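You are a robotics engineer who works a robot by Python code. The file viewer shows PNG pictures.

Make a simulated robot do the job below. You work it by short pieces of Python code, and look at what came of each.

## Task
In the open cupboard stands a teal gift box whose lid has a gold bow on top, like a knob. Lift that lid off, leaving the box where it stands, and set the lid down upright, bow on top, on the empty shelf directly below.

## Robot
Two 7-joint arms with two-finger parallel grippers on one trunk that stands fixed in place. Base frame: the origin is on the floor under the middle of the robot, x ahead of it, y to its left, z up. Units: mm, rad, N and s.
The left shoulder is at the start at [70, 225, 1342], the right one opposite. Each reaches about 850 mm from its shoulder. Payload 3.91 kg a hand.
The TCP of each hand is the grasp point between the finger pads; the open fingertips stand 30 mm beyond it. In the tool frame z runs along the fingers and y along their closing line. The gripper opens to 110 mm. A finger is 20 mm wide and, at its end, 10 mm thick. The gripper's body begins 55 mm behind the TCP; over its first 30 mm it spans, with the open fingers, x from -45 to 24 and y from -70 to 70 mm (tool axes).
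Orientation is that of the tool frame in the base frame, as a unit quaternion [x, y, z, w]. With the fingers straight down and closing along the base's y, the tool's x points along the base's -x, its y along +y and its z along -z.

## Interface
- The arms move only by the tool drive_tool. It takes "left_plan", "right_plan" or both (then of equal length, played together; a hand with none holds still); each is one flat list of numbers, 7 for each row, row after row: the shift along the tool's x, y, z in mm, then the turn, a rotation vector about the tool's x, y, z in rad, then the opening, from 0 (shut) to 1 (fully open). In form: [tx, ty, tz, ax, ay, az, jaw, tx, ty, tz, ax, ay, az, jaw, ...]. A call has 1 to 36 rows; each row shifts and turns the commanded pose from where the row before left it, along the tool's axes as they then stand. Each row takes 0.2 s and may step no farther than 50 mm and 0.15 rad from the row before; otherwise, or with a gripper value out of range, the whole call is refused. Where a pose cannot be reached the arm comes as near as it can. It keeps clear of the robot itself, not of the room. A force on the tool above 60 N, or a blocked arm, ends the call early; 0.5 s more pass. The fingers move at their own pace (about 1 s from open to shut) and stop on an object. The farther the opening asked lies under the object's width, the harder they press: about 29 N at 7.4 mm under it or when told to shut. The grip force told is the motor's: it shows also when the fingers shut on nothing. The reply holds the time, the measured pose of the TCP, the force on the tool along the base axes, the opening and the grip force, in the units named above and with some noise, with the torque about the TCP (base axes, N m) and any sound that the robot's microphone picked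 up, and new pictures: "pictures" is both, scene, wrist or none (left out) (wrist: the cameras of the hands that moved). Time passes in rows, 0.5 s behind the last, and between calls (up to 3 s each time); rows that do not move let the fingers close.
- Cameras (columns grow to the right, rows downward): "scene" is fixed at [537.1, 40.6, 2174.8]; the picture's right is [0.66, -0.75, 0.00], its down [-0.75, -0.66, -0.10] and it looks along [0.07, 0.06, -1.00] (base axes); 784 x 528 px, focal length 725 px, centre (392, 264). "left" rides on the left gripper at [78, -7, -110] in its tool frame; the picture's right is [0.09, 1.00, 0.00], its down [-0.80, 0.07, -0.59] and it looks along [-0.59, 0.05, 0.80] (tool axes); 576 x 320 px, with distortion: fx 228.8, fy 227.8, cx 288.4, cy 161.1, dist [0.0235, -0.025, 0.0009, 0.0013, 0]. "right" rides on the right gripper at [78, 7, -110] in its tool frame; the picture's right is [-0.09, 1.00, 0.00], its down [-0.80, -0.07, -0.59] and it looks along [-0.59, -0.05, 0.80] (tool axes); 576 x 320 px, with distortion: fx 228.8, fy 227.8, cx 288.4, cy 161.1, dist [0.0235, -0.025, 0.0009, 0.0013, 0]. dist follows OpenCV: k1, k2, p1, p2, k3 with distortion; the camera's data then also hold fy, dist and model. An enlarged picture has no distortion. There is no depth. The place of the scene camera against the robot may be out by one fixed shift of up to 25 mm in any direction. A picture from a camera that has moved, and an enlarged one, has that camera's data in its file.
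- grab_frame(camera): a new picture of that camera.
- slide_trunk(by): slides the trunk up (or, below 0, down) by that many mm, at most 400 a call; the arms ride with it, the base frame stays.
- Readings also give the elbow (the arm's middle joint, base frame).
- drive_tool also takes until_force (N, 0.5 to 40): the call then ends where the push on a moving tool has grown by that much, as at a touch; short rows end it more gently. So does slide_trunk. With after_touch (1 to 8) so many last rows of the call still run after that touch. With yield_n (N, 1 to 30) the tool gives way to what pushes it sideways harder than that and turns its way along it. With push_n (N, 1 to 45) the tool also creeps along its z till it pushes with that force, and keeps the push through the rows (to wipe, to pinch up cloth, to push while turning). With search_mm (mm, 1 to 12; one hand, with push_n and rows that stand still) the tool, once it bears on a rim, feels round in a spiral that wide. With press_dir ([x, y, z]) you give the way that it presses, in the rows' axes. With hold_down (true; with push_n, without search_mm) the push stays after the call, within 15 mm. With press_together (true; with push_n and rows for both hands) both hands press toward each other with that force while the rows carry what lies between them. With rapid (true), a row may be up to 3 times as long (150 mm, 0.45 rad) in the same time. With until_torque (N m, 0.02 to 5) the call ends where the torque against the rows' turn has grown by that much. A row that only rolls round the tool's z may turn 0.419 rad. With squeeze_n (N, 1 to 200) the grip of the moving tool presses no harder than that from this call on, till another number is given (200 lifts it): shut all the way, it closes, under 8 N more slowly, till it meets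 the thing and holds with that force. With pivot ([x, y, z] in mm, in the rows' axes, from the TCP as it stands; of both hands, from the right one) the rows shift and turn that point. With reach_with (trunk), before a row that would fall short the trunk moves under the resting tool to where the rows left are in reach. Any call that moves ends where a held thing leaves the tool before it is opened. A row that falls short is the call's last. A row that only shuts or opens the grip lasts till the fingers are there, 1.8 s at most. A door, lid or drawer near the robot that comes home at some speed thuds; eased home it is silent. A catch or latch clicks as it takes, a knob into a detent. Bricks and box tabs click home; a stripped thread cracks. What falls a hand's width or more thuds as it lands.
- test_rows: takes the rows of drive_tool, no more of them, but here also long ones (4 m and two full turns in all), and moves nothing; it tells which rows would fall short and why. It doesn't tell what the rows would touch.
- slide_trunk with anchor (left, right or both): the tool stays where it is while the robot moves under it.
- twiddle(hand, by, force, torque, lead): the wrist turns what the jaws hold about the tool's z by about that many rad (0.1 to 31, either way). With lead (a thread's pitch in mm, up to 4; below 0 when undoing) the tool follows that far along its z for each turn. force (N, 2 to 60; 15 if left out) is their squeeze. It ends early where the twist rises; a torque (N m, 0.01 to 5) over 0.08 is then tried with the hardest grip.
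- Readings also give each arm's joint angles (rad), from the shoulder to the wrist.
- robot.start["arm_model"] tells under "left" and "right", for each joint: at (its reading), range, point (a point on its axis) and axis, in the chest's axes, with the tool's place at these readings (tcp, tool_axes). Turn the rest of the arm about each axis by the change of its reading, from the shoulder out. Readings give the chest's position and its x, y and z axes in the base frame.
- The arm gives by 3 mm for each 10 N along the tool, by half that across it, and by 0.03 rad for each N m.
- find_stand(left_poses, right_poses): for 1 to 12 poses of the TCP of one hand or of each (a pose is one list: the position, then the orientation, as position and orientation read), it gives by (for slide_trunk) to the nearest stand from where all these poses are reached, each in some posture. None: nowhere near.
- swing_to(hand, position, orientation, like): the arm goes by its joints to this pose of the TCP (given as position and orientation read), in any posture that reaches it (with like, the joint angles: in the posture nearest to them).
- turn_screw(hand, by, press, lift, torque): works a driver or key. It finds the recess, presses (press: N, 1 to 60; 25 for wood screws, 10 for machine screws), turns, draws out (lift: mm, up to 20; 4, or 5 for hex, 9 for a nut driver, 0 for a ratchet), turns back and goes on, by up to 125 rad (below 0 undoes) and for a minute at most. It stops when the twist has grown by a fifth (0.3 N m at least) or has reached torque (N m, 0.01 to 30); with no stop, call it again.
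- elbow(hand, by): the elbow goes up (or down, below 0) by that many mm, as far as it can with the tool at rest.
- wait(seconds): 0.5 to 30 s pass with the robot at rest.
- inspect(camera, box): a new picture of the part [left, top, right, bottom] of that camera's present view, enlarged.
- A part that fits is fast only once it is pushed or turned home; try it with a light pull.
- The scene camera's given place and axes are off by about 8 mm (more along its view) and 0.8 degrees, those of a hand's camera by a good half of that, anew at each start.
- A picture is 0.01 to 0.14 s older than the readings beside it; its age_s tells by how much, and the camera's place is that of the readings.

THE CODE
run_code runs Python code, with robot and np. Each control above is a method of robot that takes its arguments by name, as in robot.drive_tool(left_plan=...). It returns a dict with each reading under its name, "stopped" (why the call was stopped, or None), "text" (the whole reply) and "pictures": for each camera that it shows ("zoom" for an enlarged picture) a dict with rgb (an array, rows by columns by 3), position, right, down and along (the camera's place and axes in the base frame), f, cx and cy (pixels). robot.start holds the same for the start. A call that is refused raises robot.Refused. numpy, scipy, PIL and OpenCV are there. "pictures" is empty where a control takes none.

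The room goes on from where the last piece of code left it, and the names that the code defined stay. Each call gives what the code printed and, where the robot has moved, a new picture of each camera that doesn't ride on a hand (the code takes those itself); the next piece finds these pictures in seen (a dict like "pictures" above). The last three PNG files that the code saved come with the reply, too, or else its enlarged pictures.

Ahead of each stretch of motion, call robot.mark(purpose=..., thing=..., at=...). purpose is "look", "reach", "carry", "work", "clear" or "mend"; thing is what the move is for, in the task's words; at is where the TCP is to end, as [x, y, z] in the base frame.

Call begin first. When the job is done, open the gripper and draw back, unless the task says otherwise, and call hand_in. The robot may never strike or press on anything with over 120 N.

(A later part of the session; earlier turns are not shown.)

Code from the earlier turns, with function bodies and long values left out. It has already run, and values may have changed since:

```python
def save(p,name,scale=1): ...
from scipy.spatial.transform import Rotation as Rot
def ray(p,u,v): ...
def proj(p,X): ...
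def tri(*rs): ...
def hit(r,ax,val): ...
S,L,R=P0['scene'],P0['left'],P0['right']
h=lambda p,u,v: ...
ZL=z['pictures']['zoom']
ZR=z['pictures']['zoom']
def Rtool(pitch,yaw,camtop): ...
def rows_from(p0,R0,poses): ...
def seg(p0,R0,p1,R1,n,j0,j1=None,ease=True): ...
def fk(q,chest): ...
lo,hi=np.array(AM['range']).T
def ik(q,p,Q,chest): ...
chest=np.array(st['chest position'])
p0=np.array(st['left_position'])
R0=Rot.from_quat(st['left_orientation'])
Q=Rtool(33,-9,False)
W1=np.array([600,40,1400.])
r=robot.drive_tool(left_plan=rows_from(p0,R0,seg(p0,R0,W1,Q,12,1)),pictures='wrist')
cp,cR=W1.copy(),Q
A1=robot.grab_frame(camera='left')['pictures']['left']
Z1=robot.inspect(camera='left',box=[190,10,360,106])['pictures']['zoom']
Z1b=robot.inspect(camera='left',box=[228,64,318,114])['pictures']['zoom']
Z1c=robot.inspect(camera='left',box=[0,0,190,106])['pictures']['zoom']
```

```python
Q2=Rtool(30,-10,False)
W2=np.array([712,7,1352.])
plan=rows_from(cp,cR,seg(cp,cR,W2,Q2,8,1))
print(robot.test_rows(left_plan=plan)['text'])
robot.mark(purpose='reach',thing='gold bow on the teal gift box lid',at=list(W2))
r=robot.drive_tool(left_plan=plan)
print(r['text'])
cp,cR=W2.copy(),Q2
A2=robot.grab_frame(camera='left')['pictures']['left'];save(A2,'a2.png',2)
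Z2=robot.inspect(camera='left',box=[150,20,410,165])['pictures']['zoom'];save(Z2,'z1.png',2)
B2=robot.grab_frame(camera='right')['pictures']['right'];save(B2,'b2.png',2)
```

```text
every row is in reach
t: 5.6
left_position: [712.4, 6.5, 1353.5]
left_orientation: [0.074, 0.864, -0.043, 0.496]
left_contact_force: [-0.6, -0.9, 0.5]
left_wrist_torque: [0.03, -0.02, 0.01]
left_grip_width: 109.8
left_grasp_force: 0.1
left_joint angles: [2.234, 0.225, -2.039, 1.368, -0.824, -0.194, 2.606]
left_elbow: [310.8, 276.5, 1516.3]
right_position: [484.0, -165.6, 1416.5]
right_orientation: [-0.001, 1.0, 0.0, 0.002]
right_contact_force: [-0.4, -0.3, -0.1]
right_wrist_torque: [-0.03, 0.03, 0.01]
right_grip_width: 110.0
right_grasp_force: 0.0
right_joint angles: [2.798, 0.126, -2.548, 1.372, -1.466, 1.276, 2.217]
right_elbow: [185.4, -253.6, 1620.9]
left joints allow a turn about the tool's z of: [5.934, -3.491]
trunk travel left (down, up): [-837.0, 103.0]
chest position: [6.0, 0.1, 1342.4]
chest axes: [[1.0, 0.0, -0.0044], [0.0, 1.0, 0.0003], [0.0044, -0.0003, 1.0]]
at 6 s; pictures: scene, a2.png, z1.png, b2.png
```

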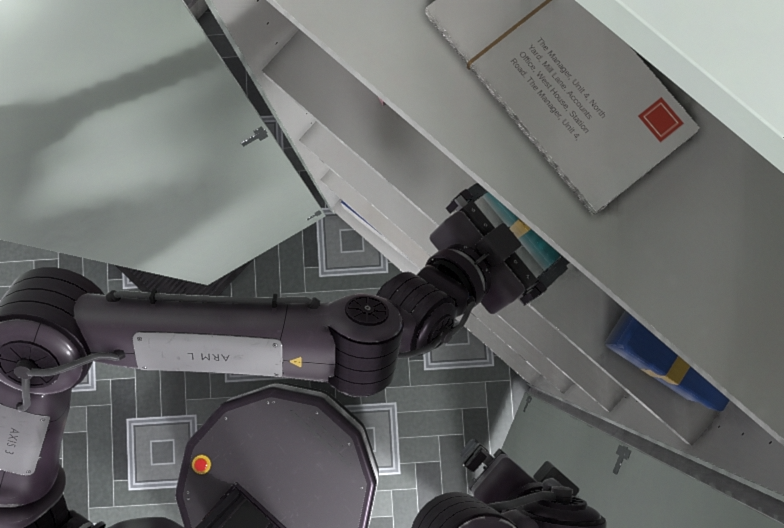

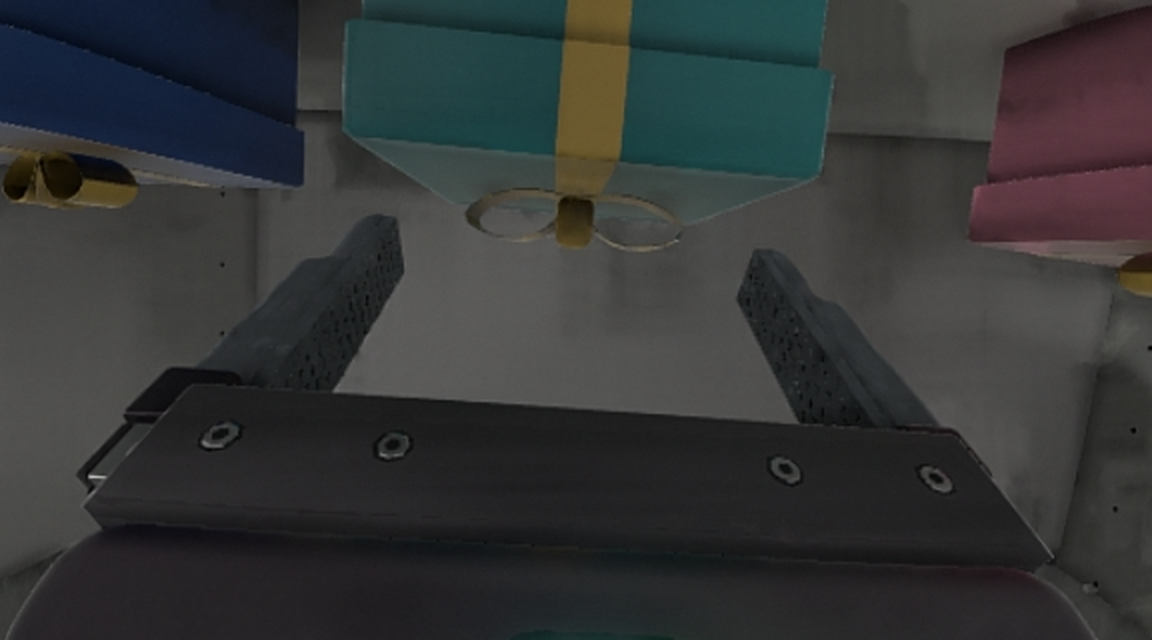

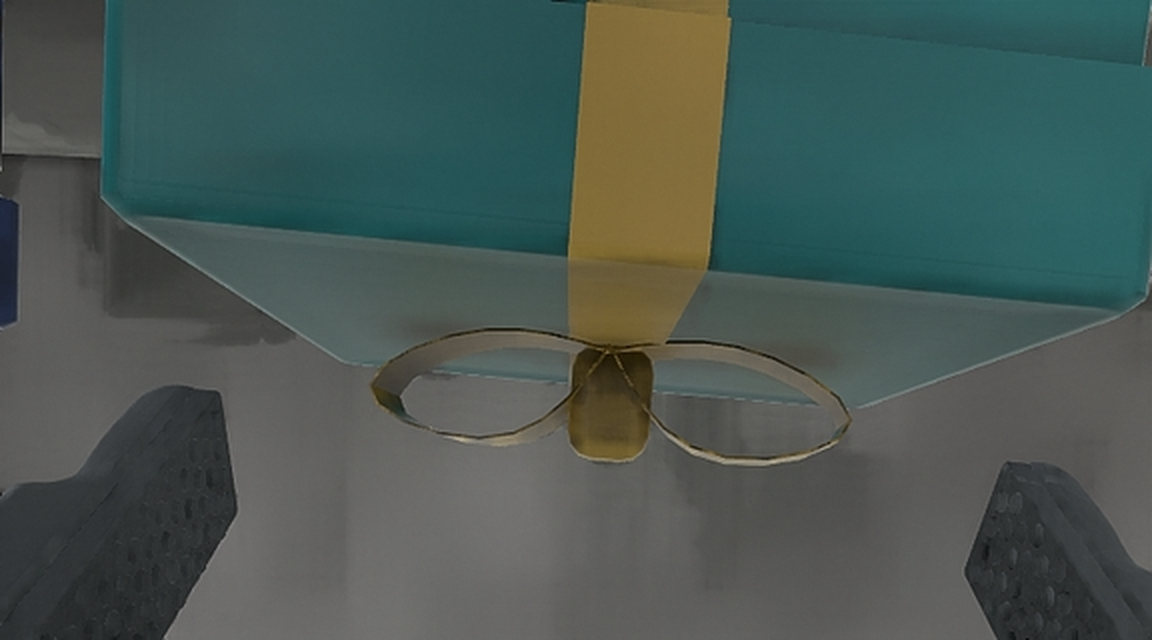

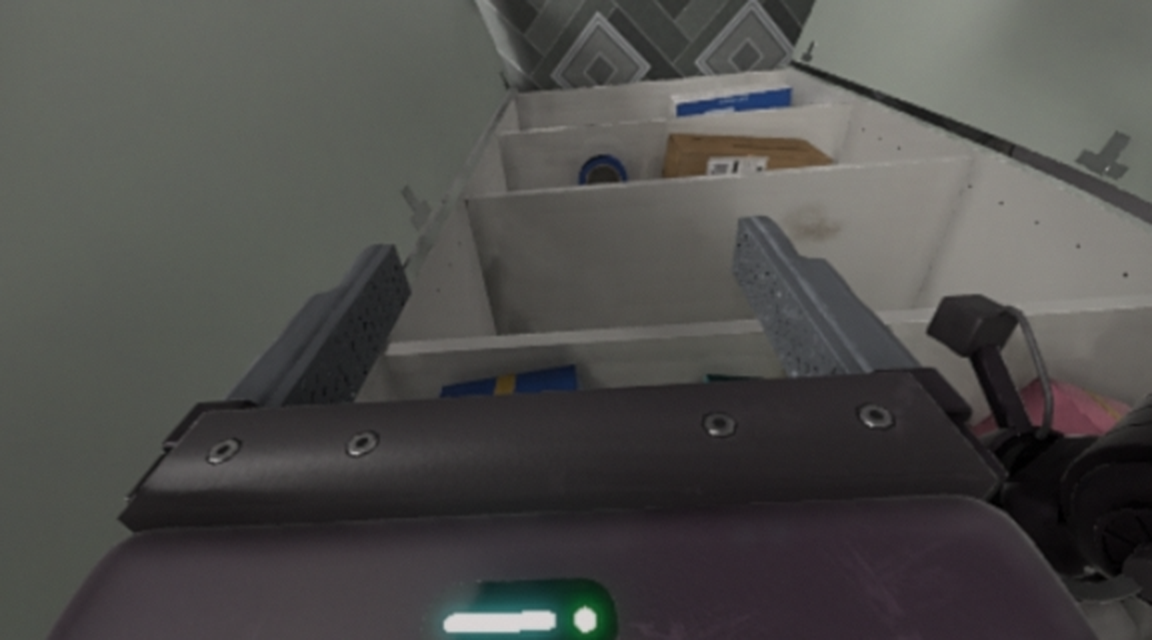

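```python
pairs={'bow cross':(h(Z1b,579,243),h(Z2,609,346)),
'loop R end':(h(Z1b,141,318),h(Z2,370,385)),
'loop L end':(h(Z1b,1015,372),h(Z2,853,421)),
'ribbon top R':(h(Z1,516,373),h(Z2,568,256)),
'ribbon top L':(h(Z1,629,384),h(Z2,709,268)),
'ribbon low L':(h(Z1,644,185),h(Z2,731,16)),
'ribbon low R':(h(Z1,529,173),h(Z2,586,1)),
'lid FR':(h(Z1,141,325),h(Z2,101,199)),
'lid FL':(h(Z1,990,412),h(Z2,1147,298)),
'lid BR':(h(Z1,298,535),h(Z2,345,362)),
'lid BL':(h(Z1,846,588),h(Z2,861,407))}
for k,v in pairs.items():print(k,tri(*v))
# finger tips as check on camera mount
Rm=Rot.from_quat(r['left_orientation']);pm=np.array(r['left_position'])
for t in [[10,55,30],[-10,55,30],[10,-55,30],[-10,-55,30]]:print(t,proj(Z2,pm+Rm.apply(t))*2)
for uv,y in [((219,391),-55),((237,510),-55),((1006,463),55),((966,572),55)]:
    o,d=h(Z2,*uv);print(hit((Rm.inv().apply(o-pm),Rm.inv().apply(d)),1,y))
for z in [1300,1302,1304,1306]:
    for Zp,uvs in [(Z1,[(143,334),(989,419),(297,537),(846,590)]),(Z2,[(100,212),(1147,309),(343,363),(863,408)])]:
        c=np.array([hit(h(Zp,*uv),2,z) for uv in uvs]);d=(c[2]+c[3]-c[0]-c[1])
        print(z,c.mean(0),np.linalg.norm(c[0]-c[1]),np.linalg.norm(c[2]-c[3]),np.linalg.norm(d)/2,np.degrees(np.arctan2(d[1],d[0])))
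Z2b=robot.inspect(camera='left',box=[225,78,350,140])['pictures']['zoom'];save(Z2b,'z1.png',2)
Z2c=robot.inspect(camera='right',box=[440,130,576,240])['pictures']['zoom'];save(Z2c,'z2.png',2)
```

```text
bow cross (array([ 764.403,   -4.256, 1310.36 ]), [0.2, 0.2])
loop R end (array([ 767.651,  -51.006, 1319.521]), [0.4, 0.4])
loop L end (array([ 766.037,   41.196, 1320.881]), [0.0, 0.0])
ribbon top R (array([ 706.276,   -1.838, 1309.141]), [0.3, 0.3])
ribbon top L (array([ 708.735,   15.983, 1309.273]), [0.2, 0.2])
ribbon low L (array([ 706.175,   16.381, 1279.859]), [0.2, 0.2])
ribbon low R (array([ 694.16 ,    0.746, 1284.194]), [0.2, 0.2])
lid FR (array([ 703.749,  -63.664, 1304.95 ]), [0.2, 0.2])
lid FL (array([ 723.289,   74.048, 1306.781]), [0.1, 0.1])
lid BR (array([ 831.262,  -82.861, 1306.839]), [0.5, 0.5])
lid BL (array([ 855.904,   51.537, 1307.3  ]), [0.2, 0.2])
[10, 55, 30] [[966.608 469.187]]
[-10, 55, 30] [[931.792 574.914]]
[10, -55, 30] [[255.365 412.883]]
[-10, -55, 30] [[270.717 526.296]]
[ 19.2   -55.     16.933]
[  0.757 -55.     16.703]
[17.45  55.    17.737]
[-1.572 55.    18.199]
1300 [ 804.886   -9.863 1300.   ] 149.71907016864424 149.25106130418183 144.29655275851735 -9.502130740357421
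1300 [ 823.707  -10.313 1300.   ] 170.76945890350015 167.7263308166621 160.7102209437607 -9.58414397207154
1302 [ 797.633   -8.486 1302.   ] 146.5403213327919 146.08224896226713 141.2329316808417 -9.502130740357433
1302 [ 811.716   -8.672 1302.   ] 162.45950956513028 159.5644655701092 152.88977223603493 -9.58414397207156
1304 [ 790.381   -7.109 1304.   ] 143.36157249693957 142.91343662035246 138.16931060316614 -9.502130740357432
1304 [ 799.725   -7.032 1304.   ] 154.14956022676046 151.4026003235563 145.06932352830938 -9.584143972071551
1306 [ 783.129   -5.731 1306.   ] 140.18282366108727 139.74462427843775 135.10568952549073 -9.502130740357424
1306 [ 787.735   -5.391 1306.   ] 145.83961088839058 143.24073507700334 137.24887482058378 -9.58414397207155
at 6 s; pictures: z1.png, z2.png
```

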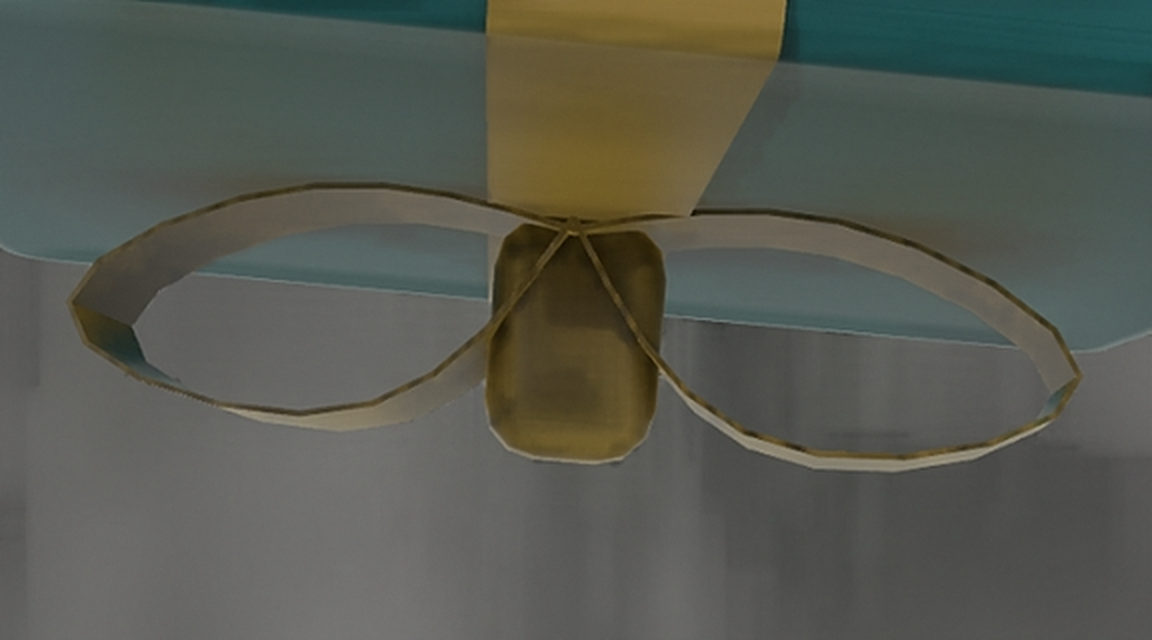

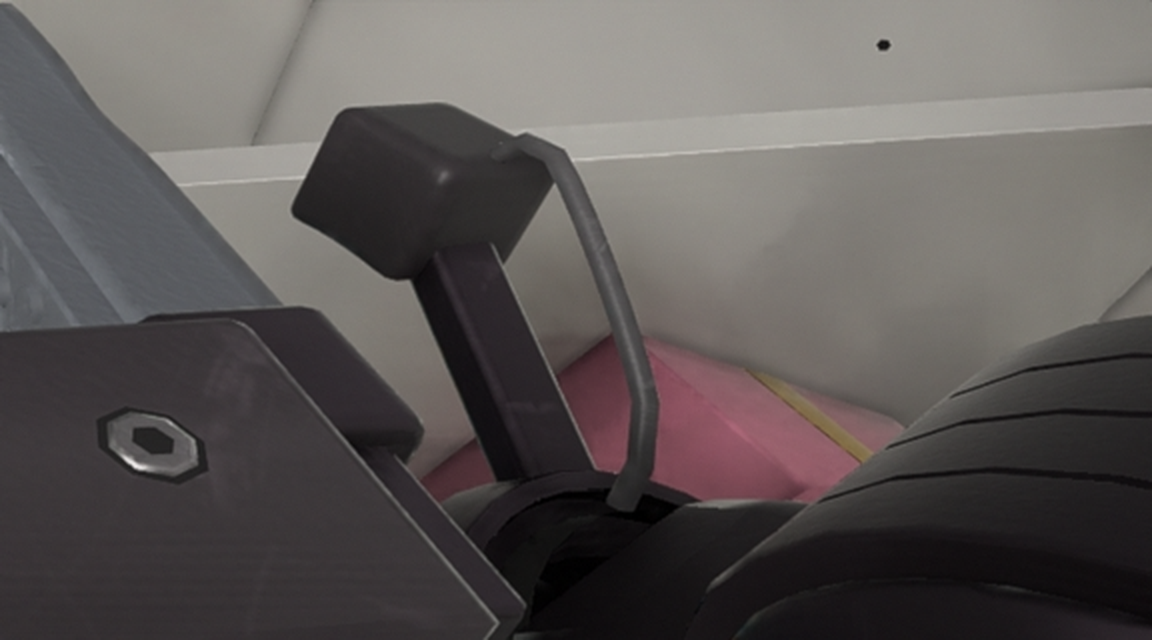

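```python
Q3=Rtool(30,-3,False)
G=np.array([771,-4.5,1335.])
ss=lambda s:(lambda t:t*t*(3-2*t))(min(max(s,0),1))
n=9;poses=[]
rv=(cR.inv()*Q3).as_rotvec()
for i in range(1,n+1):
    a,b=ss(i/n),ss(i/n/0.75)
    poses.append((cp+(G-cp)*np.array([a,b,a]),cR*Rot.from_rotvec(rv*b),1))
plan=rows_from(cp,cR,poses)
print(robot.test_rows(left_plan=plan)['text'])
robot.mark(purpose='reach',thing='gold bow on the teal gift box lid',at=list(G))
r=robot.drive_tool(left_plan=plan,until_force=5)
print(r['text'])
if r['stopped'] is None: cp,cR=G.copy(),Q3
A3=robot.grab_frame(camera='left')['pictures']['left'];save(A3,'a3.png',2)
Z3=robot.inspect(camera='left',box=[170,30,410,165])['pictures']['zoom'];save(Z3,'z1.png',2)
```

```text
every row is in reach
t: 9.1
left_position: [770.3, -4.9, 1336.0]
left_orientation: [0.021, 0.866, -0.014, 0.499]
left_contact_force: [0.3, -0.9, -0.1]
left_wrist_torque: [-0.02, -0.02, 0.0]
left_grip_width: 109.8
left_grasp_force: 0.0
left_joint angles: [2.068, 0.026, -2.009, 0.979, -0.866, -0.204, 2.539]
left_elbow: [336.3, 213.4, 1477.7]
right_position: [484.2, -165.8, 1416.5]
right_orientation: [-0.001, 1.0, 0.0, 0.002]
right_contact_force: [0.1, -0.3, -0.5]
right_wrist_torque: [-0.01, 0.0, 0.0]
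right_grip_width: 110.0
right_grasp_force: 0.1
right_joint angles: [2.798, 0.127, -2.548, 1.372, -1.466, 1.276, 2.217]
right_elbow: [185.4, -253.6, 1620.9]
left joints allow a turn about the tool's z of: [5.934, -3.142]
trunk travel left (down, up): [-837.0, 103.0]
chest position: [6.3, -0.1, 1342.4]
chest axes: [[1.0, 0.0, -0.0046], [0.0, 1.0, 0.0004], [0.0046, -0.0004, 1.0]]
at 9 s; pictures: scene, a3.png, z1.png
```

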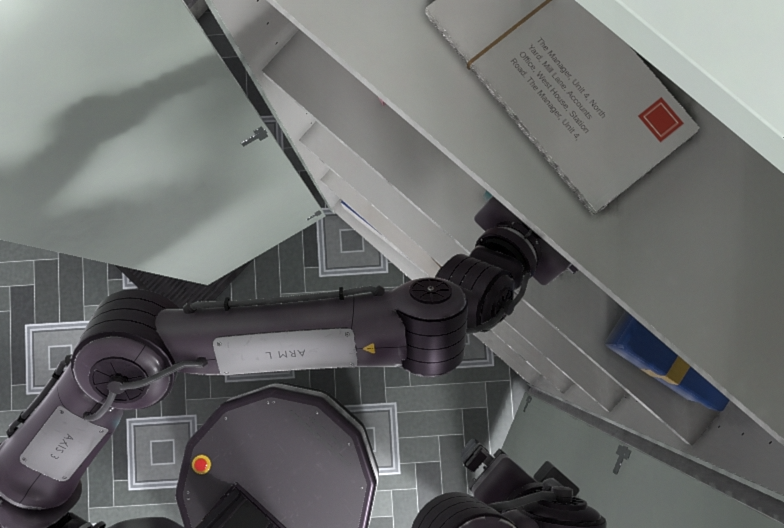

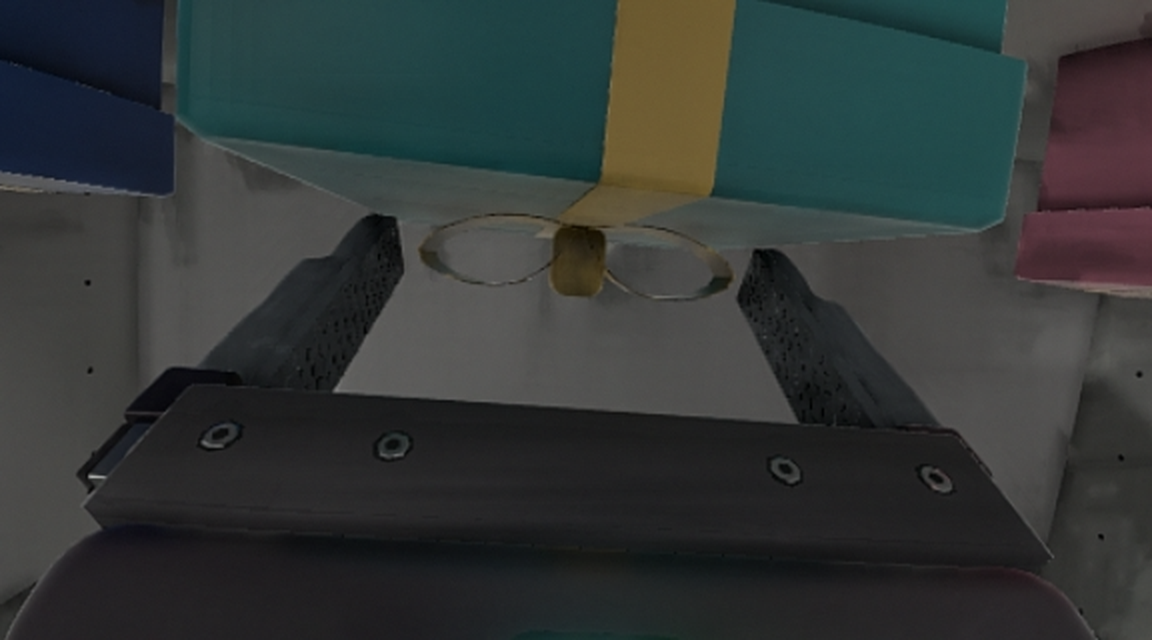

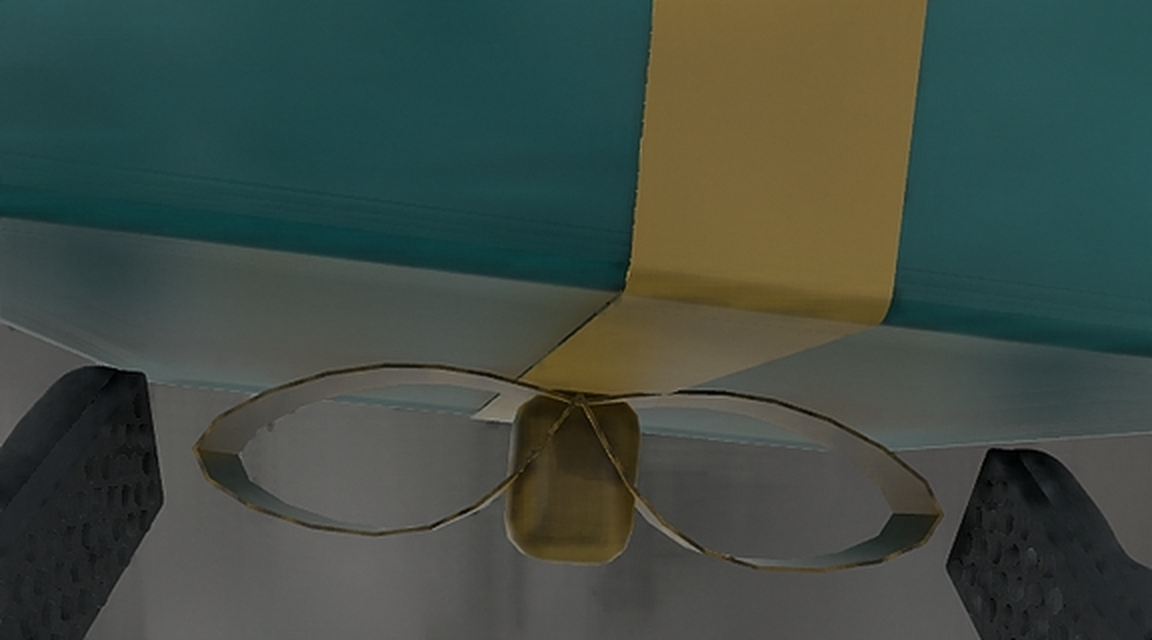

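```python
Rm=Rot.from_quat(r['left_orientation']);pm=np.array(r['left_position'])
pairs={'bow cross':(h(Z1b,579,243),h(Z2,609,346),h(Z3,579,397)),
'loop R end':(h(Z1b,141,318),h(Z2,370,385),h(Z3,193,449)),
'loop L end':(h(Z1b,1015,372),h(Z2,853,421),h(Z3,944,514)),
'loop R back':(h(Z1b,188,362),h(Z2b,131,325),h(Z3,236,454)),
'loop L back':(h(Z2b,1060,390),h(Z3,896,513)),
'ribbon top R':(h(Z1,516,373),h(Z2,568,256),h(Z3,627,293)),
'ribbon top L':(h(Z1,629,384),h(Z2,709,268),h(Z3,889,321)),
'lid low FL':(h(Z1,1003,233),h(A2,834,73),h(A3,1027,61))}
for k,v in pairs.items():
    X,e=tri(*v);print(k,X,e,'tool',Rm.inv().apply(X-pm))
```

```text
bow cross [ 768.266   -5.149 1309.713] [0.3, 0.5, 0.6] tool [23.757 -0.265 11.434]
loop R end [ 765.69   -50.695 1319.941] [0.1, 0.8, 0.8] tool [ 15.178 -45.916   6.14 ]
loop L end [ 769.393   41.105 1320.456] [0.4, 0.4, 0.5] tool [14.934 45.951  4.93 ]
loop R back [ 785.447  -51.85  1319.648] [0.1, 0.7, 0.7] tool [  5.508 -46.073  23.41 ]
loop L back [ 789.199   40.844 1320.228] [0.6, 0.6] tool [ 5.204 46.689 22.169]
ribbon top R [ 708.888   -2.468 1308.478] [0.3, 0.4, 0.3] tool [ 54.629  -0.573 -39.372]
ribbon top L [ 710.766   15.729 1308.73 ] [0.2, 0.3, 0.1] tool [ 53.878  17.694 -38.699]
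lid low FL [ 722.36    73.662 1278.299] [0.1, 0.5, 0.5] tool [ 75.698  76.238 -16.043]
at 9 s; pictures: none, as the robot has not moved
```

```python
robot.mark(purpose='reach',thing='gold bow on the teal gift box lid',at=list(G))
r=robot.drive_tool(left_plan=[0,0,0,0,0,0,0],squeeze_n=20)
print(r['text'])
A4=robot.grab_frame(camera='left')['pictures']['left'];save(A4,'a4.png',2)
Z4=robot.inspect(camera='left',box=[170,30,410,165])['pictures']['zoom'];save(Z4,'z1.png',2)
```

```text
t: 10.6
left_position: [769.8, -5.9, 1335.4]
left_orientation: [0.021, 0.867, -0.012, 0.497]
left_contact_force: [-0.4, -0.3, 0.0]
left_mean force: [-0.09, 0.14, 0.11]
left_wrist_torque: [-0.05, -0.04, -0.01]
left_grip_width: 91.9
left_grasp_force: 18.7
left_joint angles: [2.07, 0.026, -2.007, 0.977, -0.871, -0.199, 2.536]
left_elbow: [338.1, 214.4, 1476.1]
right_position: [485.3, -166.9, 1415.5]
right_orientation: [-0.001, 1.0, 0.0, 0.002]
right_contact_force: [0.4, 0.5, 0.3]
right_mean force: [0.03, -0.2, -0.14]
right_wrist_torque: [0.03, -0.01, 0.02]
right_grip_width: 110.0
right_grasp_force: 0.0
right_joint angles: [2.798, 0.126, -2.548, 1.372, -1.466, 1.276, 2.217]
right_elbow: [185.4, -253.6, 1620.9]
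left joints allow a turn about the tool's z of: [5.934, -3.142]
trunk travel left (down, up): [-837.0, 103.0]
chest position: [6.4, -0.2, 1342.4]
chest axes: [[1.0, 0.0, -0.0047], [0.0, 1.0, 0.0005], [0.0047, -0.0005, 1.0]]
at 11 s; pictures: scene, a4.png, z1.png
```

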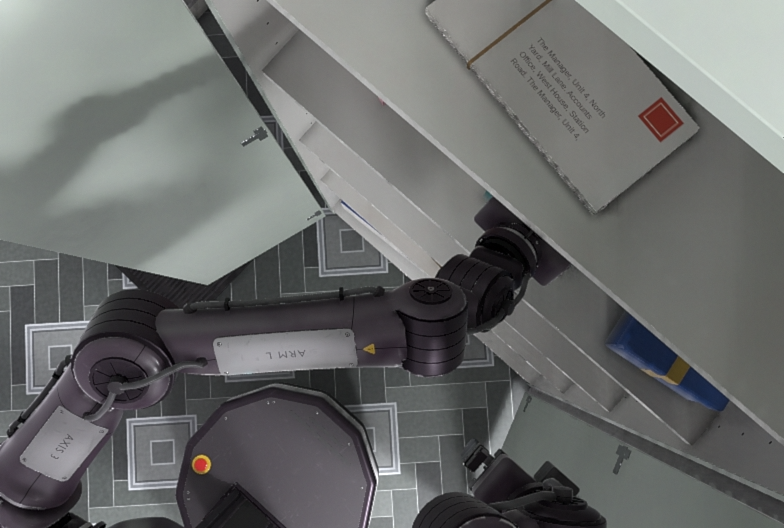

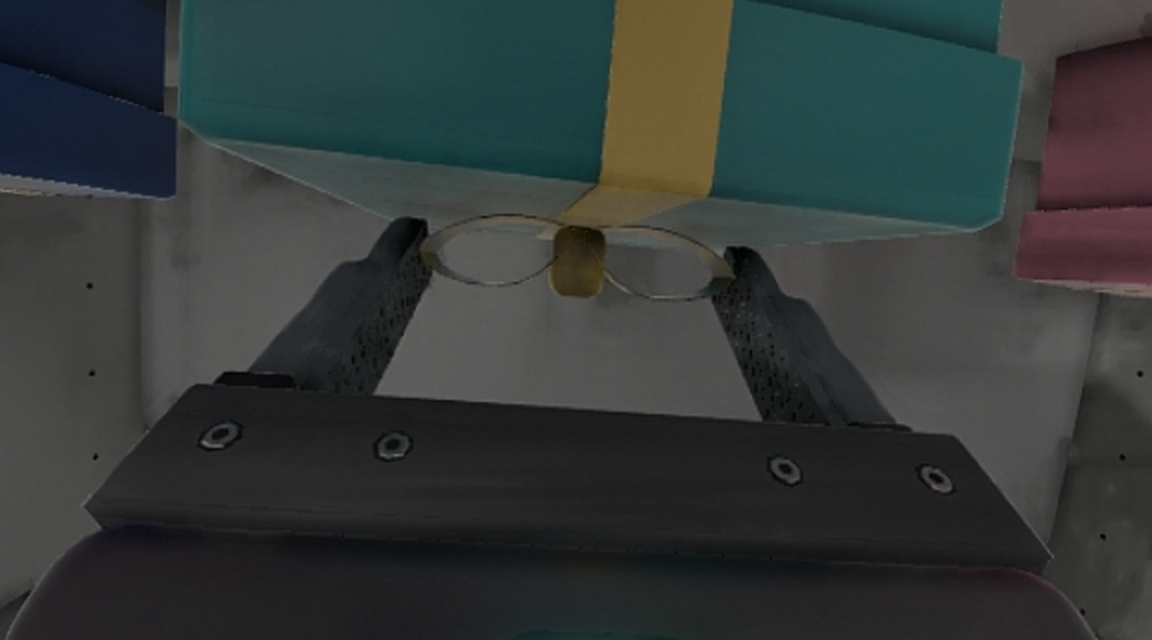

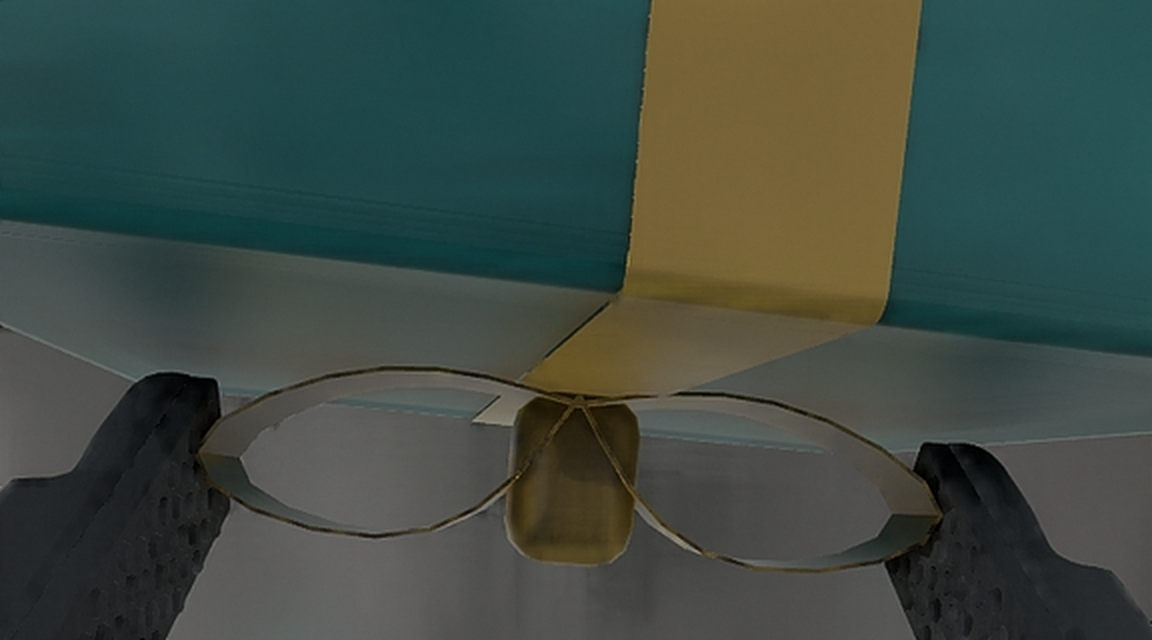

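```python
U=G+[0,0,55]
plan=rows_from(cp,cR,seg(cp,cR,U,cR,12,0))
print(robot.test_rows(left_plan=plan)['text'])
robot.mark(purpose='carry',thing='lid of the teal gift box',at=list(U))
r=robot.drive_tool(left_plan=plan,until_force=8)
print(r['text'])
if r['stopped'] is None: cp=U.copy()
A5=robot.grab_frame(camera='left')['pictures']['left'];save(A5,'a5.png',2)
z=robot.inspect(camera='right',box=[320,140,430,210]);save(z['pictures']['zoom'],'z2.png',2)
```

```text
every row is in reach
t: 13.7
left_position: [769.8, -4.8, 1392.2]
left_orientation: [0.022, 0.867, -0.013, 0.498]
left_contact_force: [0.0, -0.7, 0.7]
left_wrist_torque: [0.0, -0.03, -0.02]
left_grip_width: 91.9
left_grasp_force: 18.9
left_joint angles: [2.14, -0.017, -1.988, 0.86, -0.927, -0.093, 2.487]
left_elbow: [325.1, 202.2, 1497.2]
right_position: [484.7, -166.7, 1417.8]
right_orientation: [-0.001, 1.0, 0.0, 0.002]
right_contact_force: [0.5, 0.3, 0.1]
right_wrist_torque: [0.03, 0.0, -0.03]
right_grip_width: 110.0
right_grasp_force: 0.0
right_joint angles: [2.8, 0.122, -2.552, 1.368, -1.468, 1.281, 2.211]
right_elbow: [186.6, -250.9, 1620.2]
left joints allow a turn about the tool's z of: [5.934, -3.142]
trunk travel left (down, up): [-837.0, 103.0]
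chest position: [6.3, -0.3, 1342.0]
chest axes: [[1.0, 0.0, -0.0046], [0.0, 1.0, 0.0006], [0.0046, -0.0006, 1.0]]
at 14 s; pictures: scene, a5.png, z2.png
```

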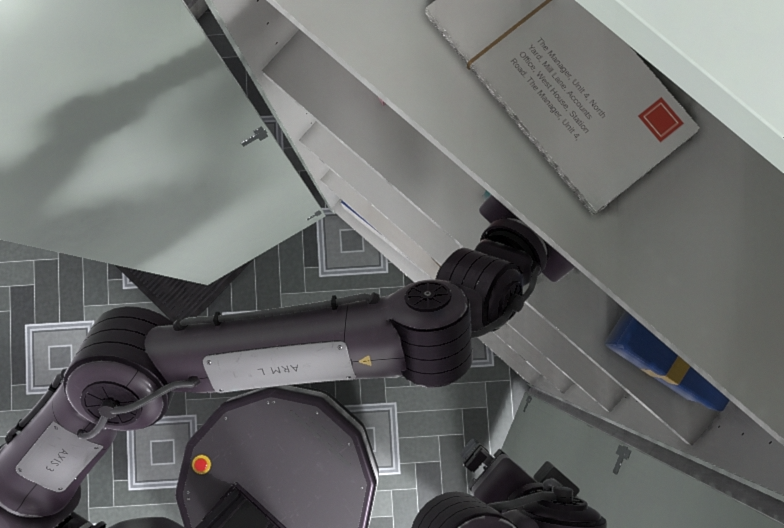

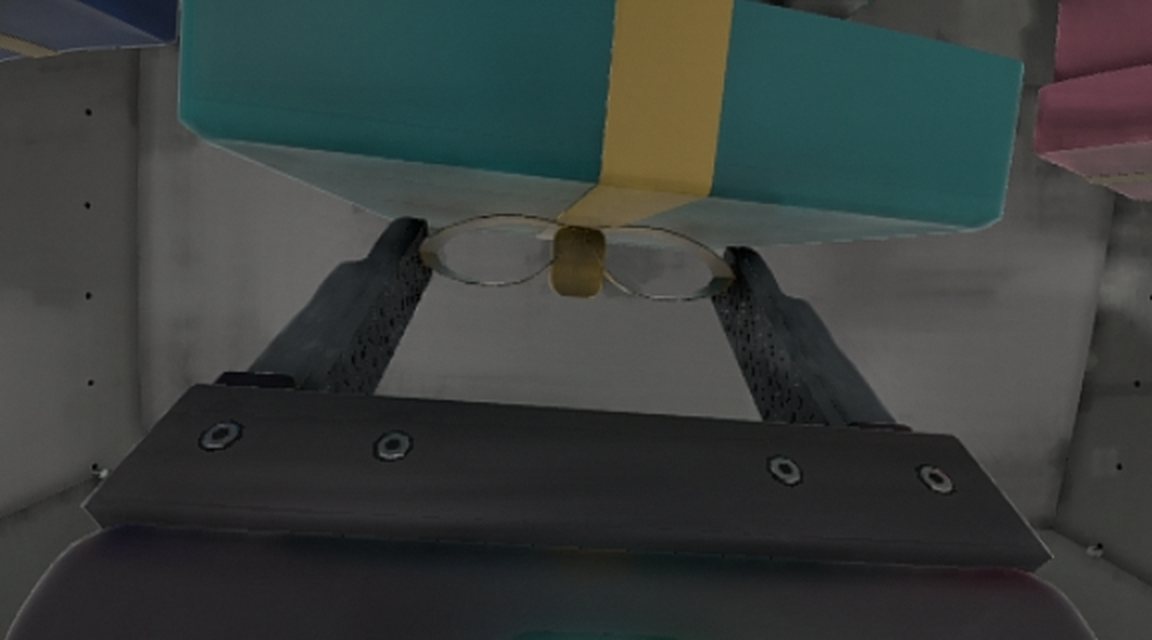

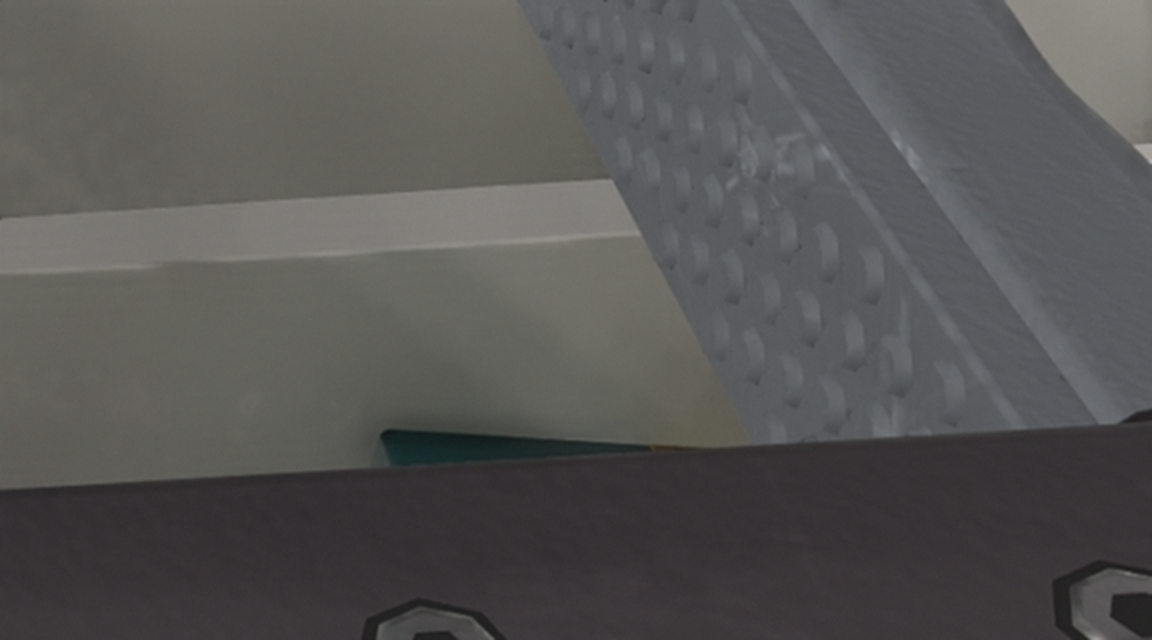

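```python
z=robot.inspect(camera='left',box=[350,0,500,60])['pictures']['zoom'];save(z,'z1.png',2)
print(proj(z,[[853,50,1305],[724,70,1305]])*2)
O=np.array([528,35,1388.])
n=14;poses=[]
for i in range(1,n+1):
    a=ss(i/n);b=ss((i/n-0.2)/0.8)
    poses.append((cp+(O-cp)*np.array([a,b,b]),cR,0))
plan=rows_from(cp,cR,poses)
print(robot.test_rows(left_plan=plan)['text'])
q=np.array(r['left_joint angles'])
for (a,b,_) in poses:
    q,e=ik(q,a,b,chest)
pts=fk(q,chest)[2];print(q,e,pts[3:].round())
print(robot.find_stand(left_poses=[[780,0,890]+list(cR.as_quat()),[528,35,990]+list(cR.as_quat())])['text'])
```

```text
[[  42.675  552.468]
 [1255.796 -343.668]]
every row is in reach
[ 2.272  0.428 -1.6    1.947 -1.466 -0.349  3.002] 0.039817562329652965 [[ 284.  332. 1524.]
 [ 316.   49. 1540.]
 [ 364.   43. 1483.]
 [ 411.   40. 1456.]]
by: -300.0
at 14 s; pictures: scene, z1.png
```

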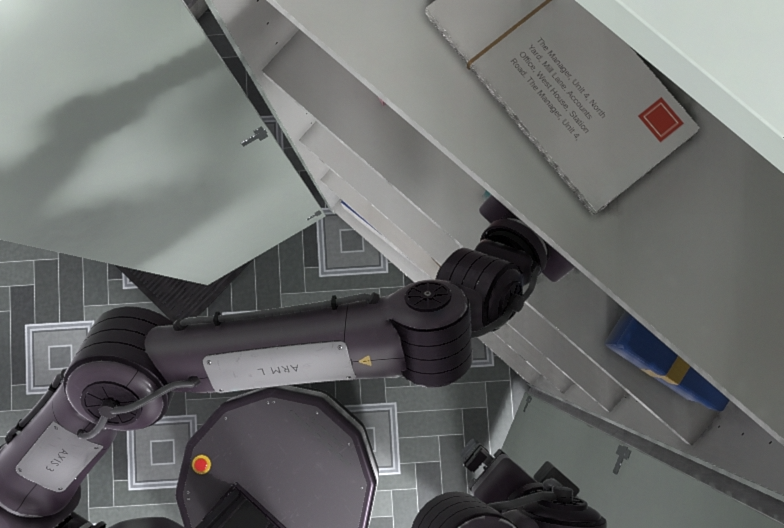

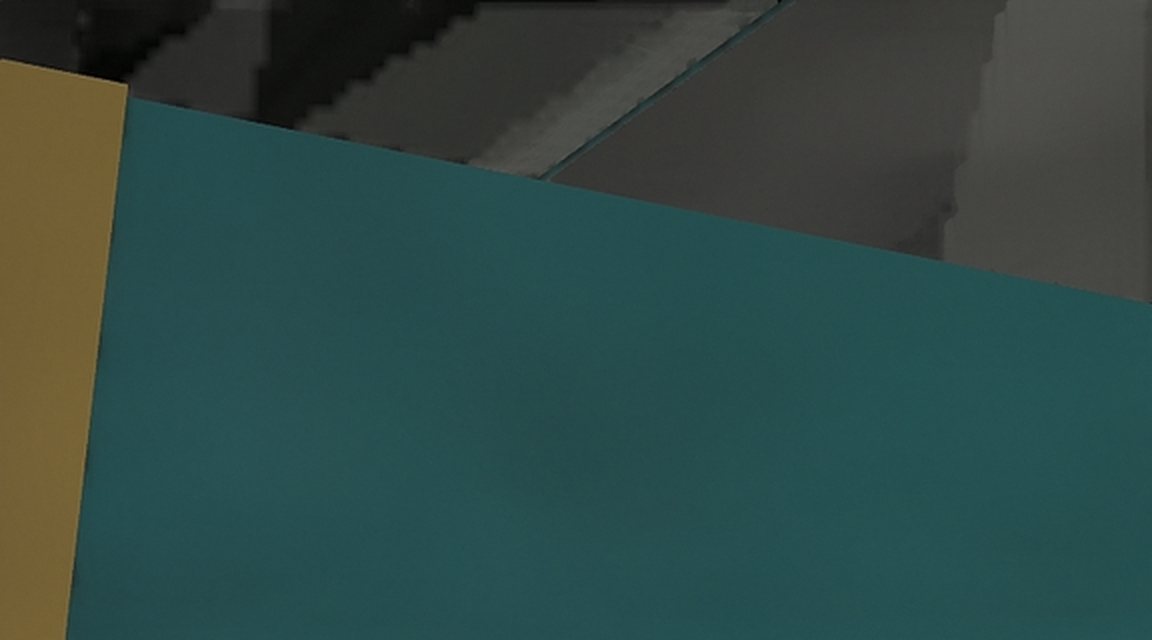

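```python
from scipy.optimize import minimize
def margin(p,Qq,q0):
    def eq(v):
        x,Rr,_,_=fk(v[:7],chest);return np.r_[(p-x)/300,(Qq*Rr.inv()).as_rotvec()]
    s=minimize(lambda v:-v[7],np.r_[q0,0],method='SLSQP',constraints=[{'type':'eq','fun':eq},{'type':'ineq','fun':lambda v:np.r_[v[:7]-lo-v[7],hi-v[:7]-v[7]]}])
    return s.x,fk(s.x[:7],chest)[2][3].round()
for yaw in [-3,-10,-15]:
    for p in [[528,35,1388],[528,15,1388],[535,35,1388]]:
        print(yaw,p,*margin(np.array(p,float),Rtool(30,yaw,False),q))
```

```text
-3 [528, 35, 1388] [ 2.244  0.429 -1.57   1.942 -1.501 -0.365  3.037 -0.035] [ 288.  332. 1518.]
-3 [528, 15, 1388] [ 2.23   0.359 -1.555  1.894 -1.523 -0.376  3.059 -0.057] [ 296.  312. 1520.]
-3 [535, 35, 1388] [ 2.244  0.428 -1.585  1.922 -1.479 -0.369  3.015 -0.013] [ 289.  332. 1518.]
-10 [528, 35, 1388] [ 2.256  0.528 -1.592  1.998 -1.356 -0.338  2.891  0.111] [ 278.  360. 1513.]
-10 [528, 15, 1388] [ 2.237  0.458 -1.571  1.954 -1.382 -0.353  2.918  0.084] [ 287.  340. 1515.]
-10 [535, 35, 1388] [ 2.255  0.526 -1.607  1.977 -1.335 -0.34   2.87   0.132] [ 278.  359. 1513.]
-15 [528, 35, 1388] [ 2.265  0.597 -1.615  2.028 -1.248 -0.308  2.783  0.219] [ 269.  378. 1508.]
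-15 [528, 15, 1388] [ 2.243  0.526 -1.59   1.988 -1.276 -0.326  2.812  0.19 ] [ 280.  359. 1510.]
-15 [535, 35, 1388] [ 2.265  0.593 -1.631  2.007 -1.227 -0.308  2.763  0.239] [ 269.  377. 1508.]
at 14 s; pictures: none, as the robot has not moved
```

```python
Q4=Rtool(30,-10,False);rv=(cR.inv()*Q4).as_rotvec()
n=12;poses=[]
for i in range(1,n+1):
    a=ss(i/n);b=ss((i/n-0.1)/0.9)
    poses.append((cp+(O-cp)*np.array([a,b,b]),cR*Rot.from_rotvec(rv*a),0))
plan=rows_from(cp,cR,poses)
t=robot.test_rows(left_plan=plan)['text'];print(t)
assert t.startswith('every')
robot.mark(purpose='carry',thing='lid of the teal gift box',at=list(O))
r=robot.drive_tool(left_plan=plan)
print(r['text'])
if r['stopped'] is None: cp,cR=O.copy(),Q4
A6=robot.grab_frame(camera='left')['pictures']['left'];save(A6,'a6.png',2)
B6=robot.grab_frame(camera='right')['pictures']['right'];save(B6,'b6.png',2)
```

```text
every row is in reach
t: 16.9
left_position: [525.2, 34.0, 1389.5]
left_orientation: [0.072, 0.863, -0.042, 0.498]
left_contact_force: [-0.2, 0.5, -0.2]
left_wrist_torque: [0.03, -0.01, 0.01]
left_grip_width: 91.9
left_grasp_force: 18.7
left_joint angles: [2.452, 0.506, -1.775, 2.037, -1.227, -0.243, 2.969]
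left_elbow: [246.9, 352.9, 1550.0]
right_position: [483.3, -165.3, 1417.1]
right_orientation: [-0.001, 1.0, 0.0, 0.002]
right_contact_force: [0.8, 0.2, 0.3]
right_wrist_torque: [-0.03, 0.01, -0.03]
right_grip_width: 110.0
right_grasp_force: 0.0
right_joint angles: [2.796, 0.119, -2.555, 1.365, -1.466, 1.283, 2.21]
right_elbow: [189.1, -249.2, 1614.7]
left joints allow a turn about the tool's z of: [6.109, 0.0]
trunk travel left (down, up): [-837.0, 103.0]
chest position: [3.9, 1.8, 1342.4]
chest axes: [[1.0, 0.0, -0.0037], [0.0, 1.0, -0.0001], [0.0037, 0.0001, 1.0]]
at 17 s; pictures: scene, a6.png, b6.png
```

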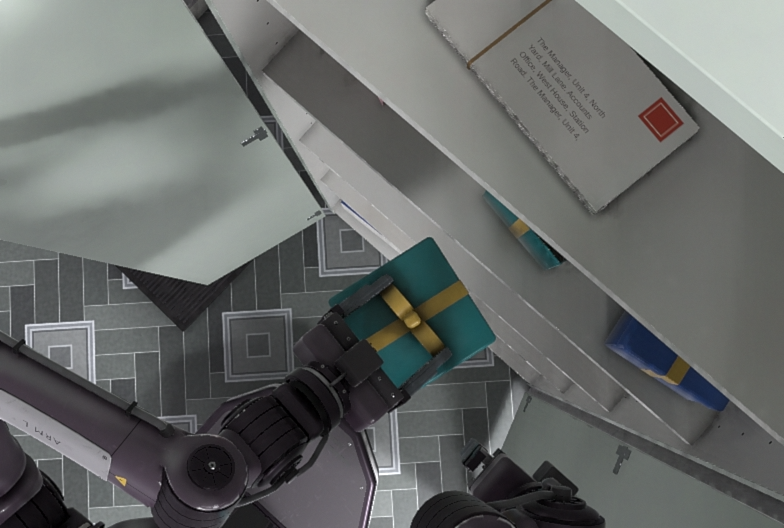

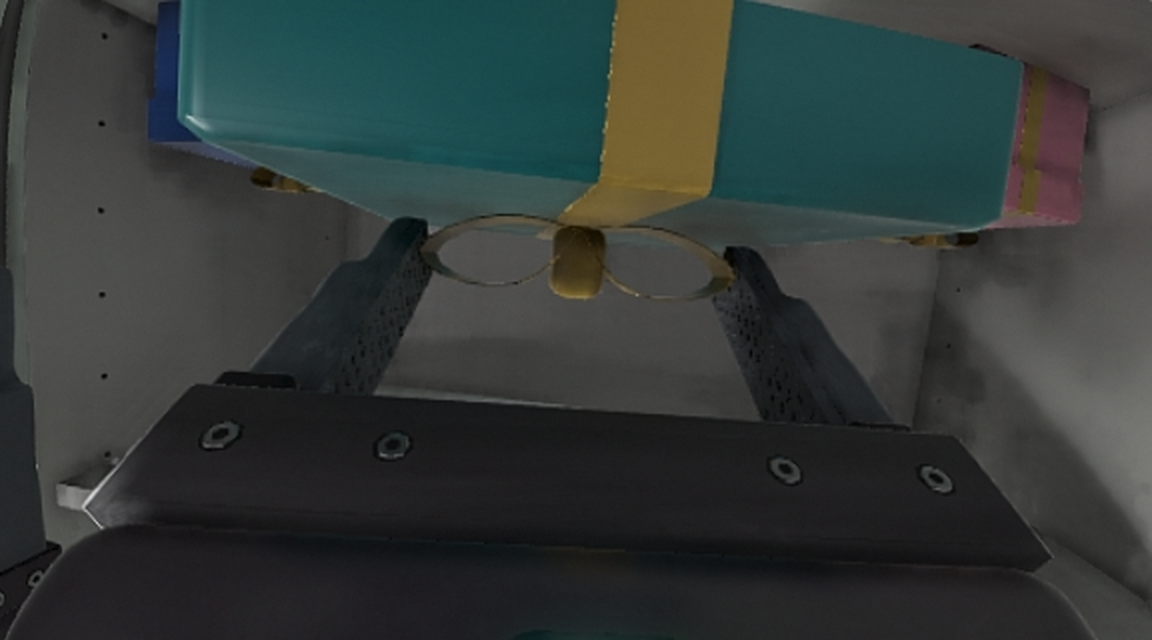

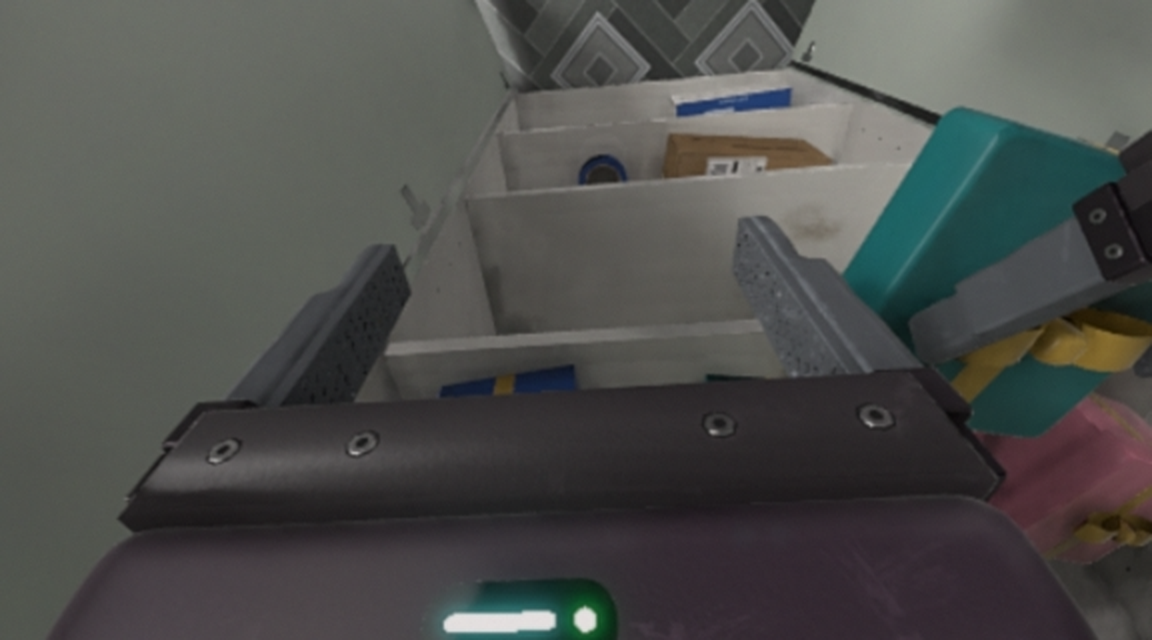

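```python
far=hit(ray(S,432,237),2,1362);edge=hit(h(S,950,512),2,1208)
print(far,edge,hit(ray(S,412,320),2,1385))
assert edge[0]-far[0]>25
robot.mark(purpose='carry',thing='lid of the teal gift box',at=list(O-[0,0,400]))
r=robot.slide_trunk(by=-400)
print(r['text'])
A7=robot.grab_frame(camera='left')['pictures']['left'];save(A7,'a7.png',2)
B7=robot.grab_frame(camera='right')['pictures']['right'];save(B7,'b7.png',2)
```

```text
[ 650.411   79.842 1362.   ] [ 690.492   27.086 1208.   ] [ 564.214   35.484 1385.   ]
t: 22.2
left_position: [525.7, 34.0, 989.2]
left_orientation: [0.072, 0.863, -0.043, 0.498]
left_contact_force: [0.9, 0.8, -0.7]
left_wrist_torque: [0.01, 0.02, -0.02]
left_grip_width: 91.9
left_grasp_force: 18.8
left_joint angles: [2.456, 0.504, -1.78, 2.03, -1.222, -0.239, 2.965]
left_elbow: [245.3, 351.0, 1148.2]
right_position: [484.4, -164.4, 1016.7]
right_orientation: [0.0, 1.0, 0.0, 0.003]
right_contact_force: [0.3, -1.1, 0.9]
right_wrist_torque: [0.01, 0.03, 0.01]
right_grip_width: 110.0
right_grasp_force: 0.0
right_joint angles: [2.796, 0.117, -2.559, 1.361, -1.463, 1.285, 2.21]
right_elbow: [188.6, -248.0, 1217.3]
trunk travel left (down, up): [-437.0, 503.0]
chest position: [4.3, -0.1, 940.8]
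chest axes: [[1.0, 0.0, -0.0038], [0.0, 1.0, 0.0], [0.0038, 0.0, 1.0]]
at 22 s; pictures: scene, a7.png, b7.png
```

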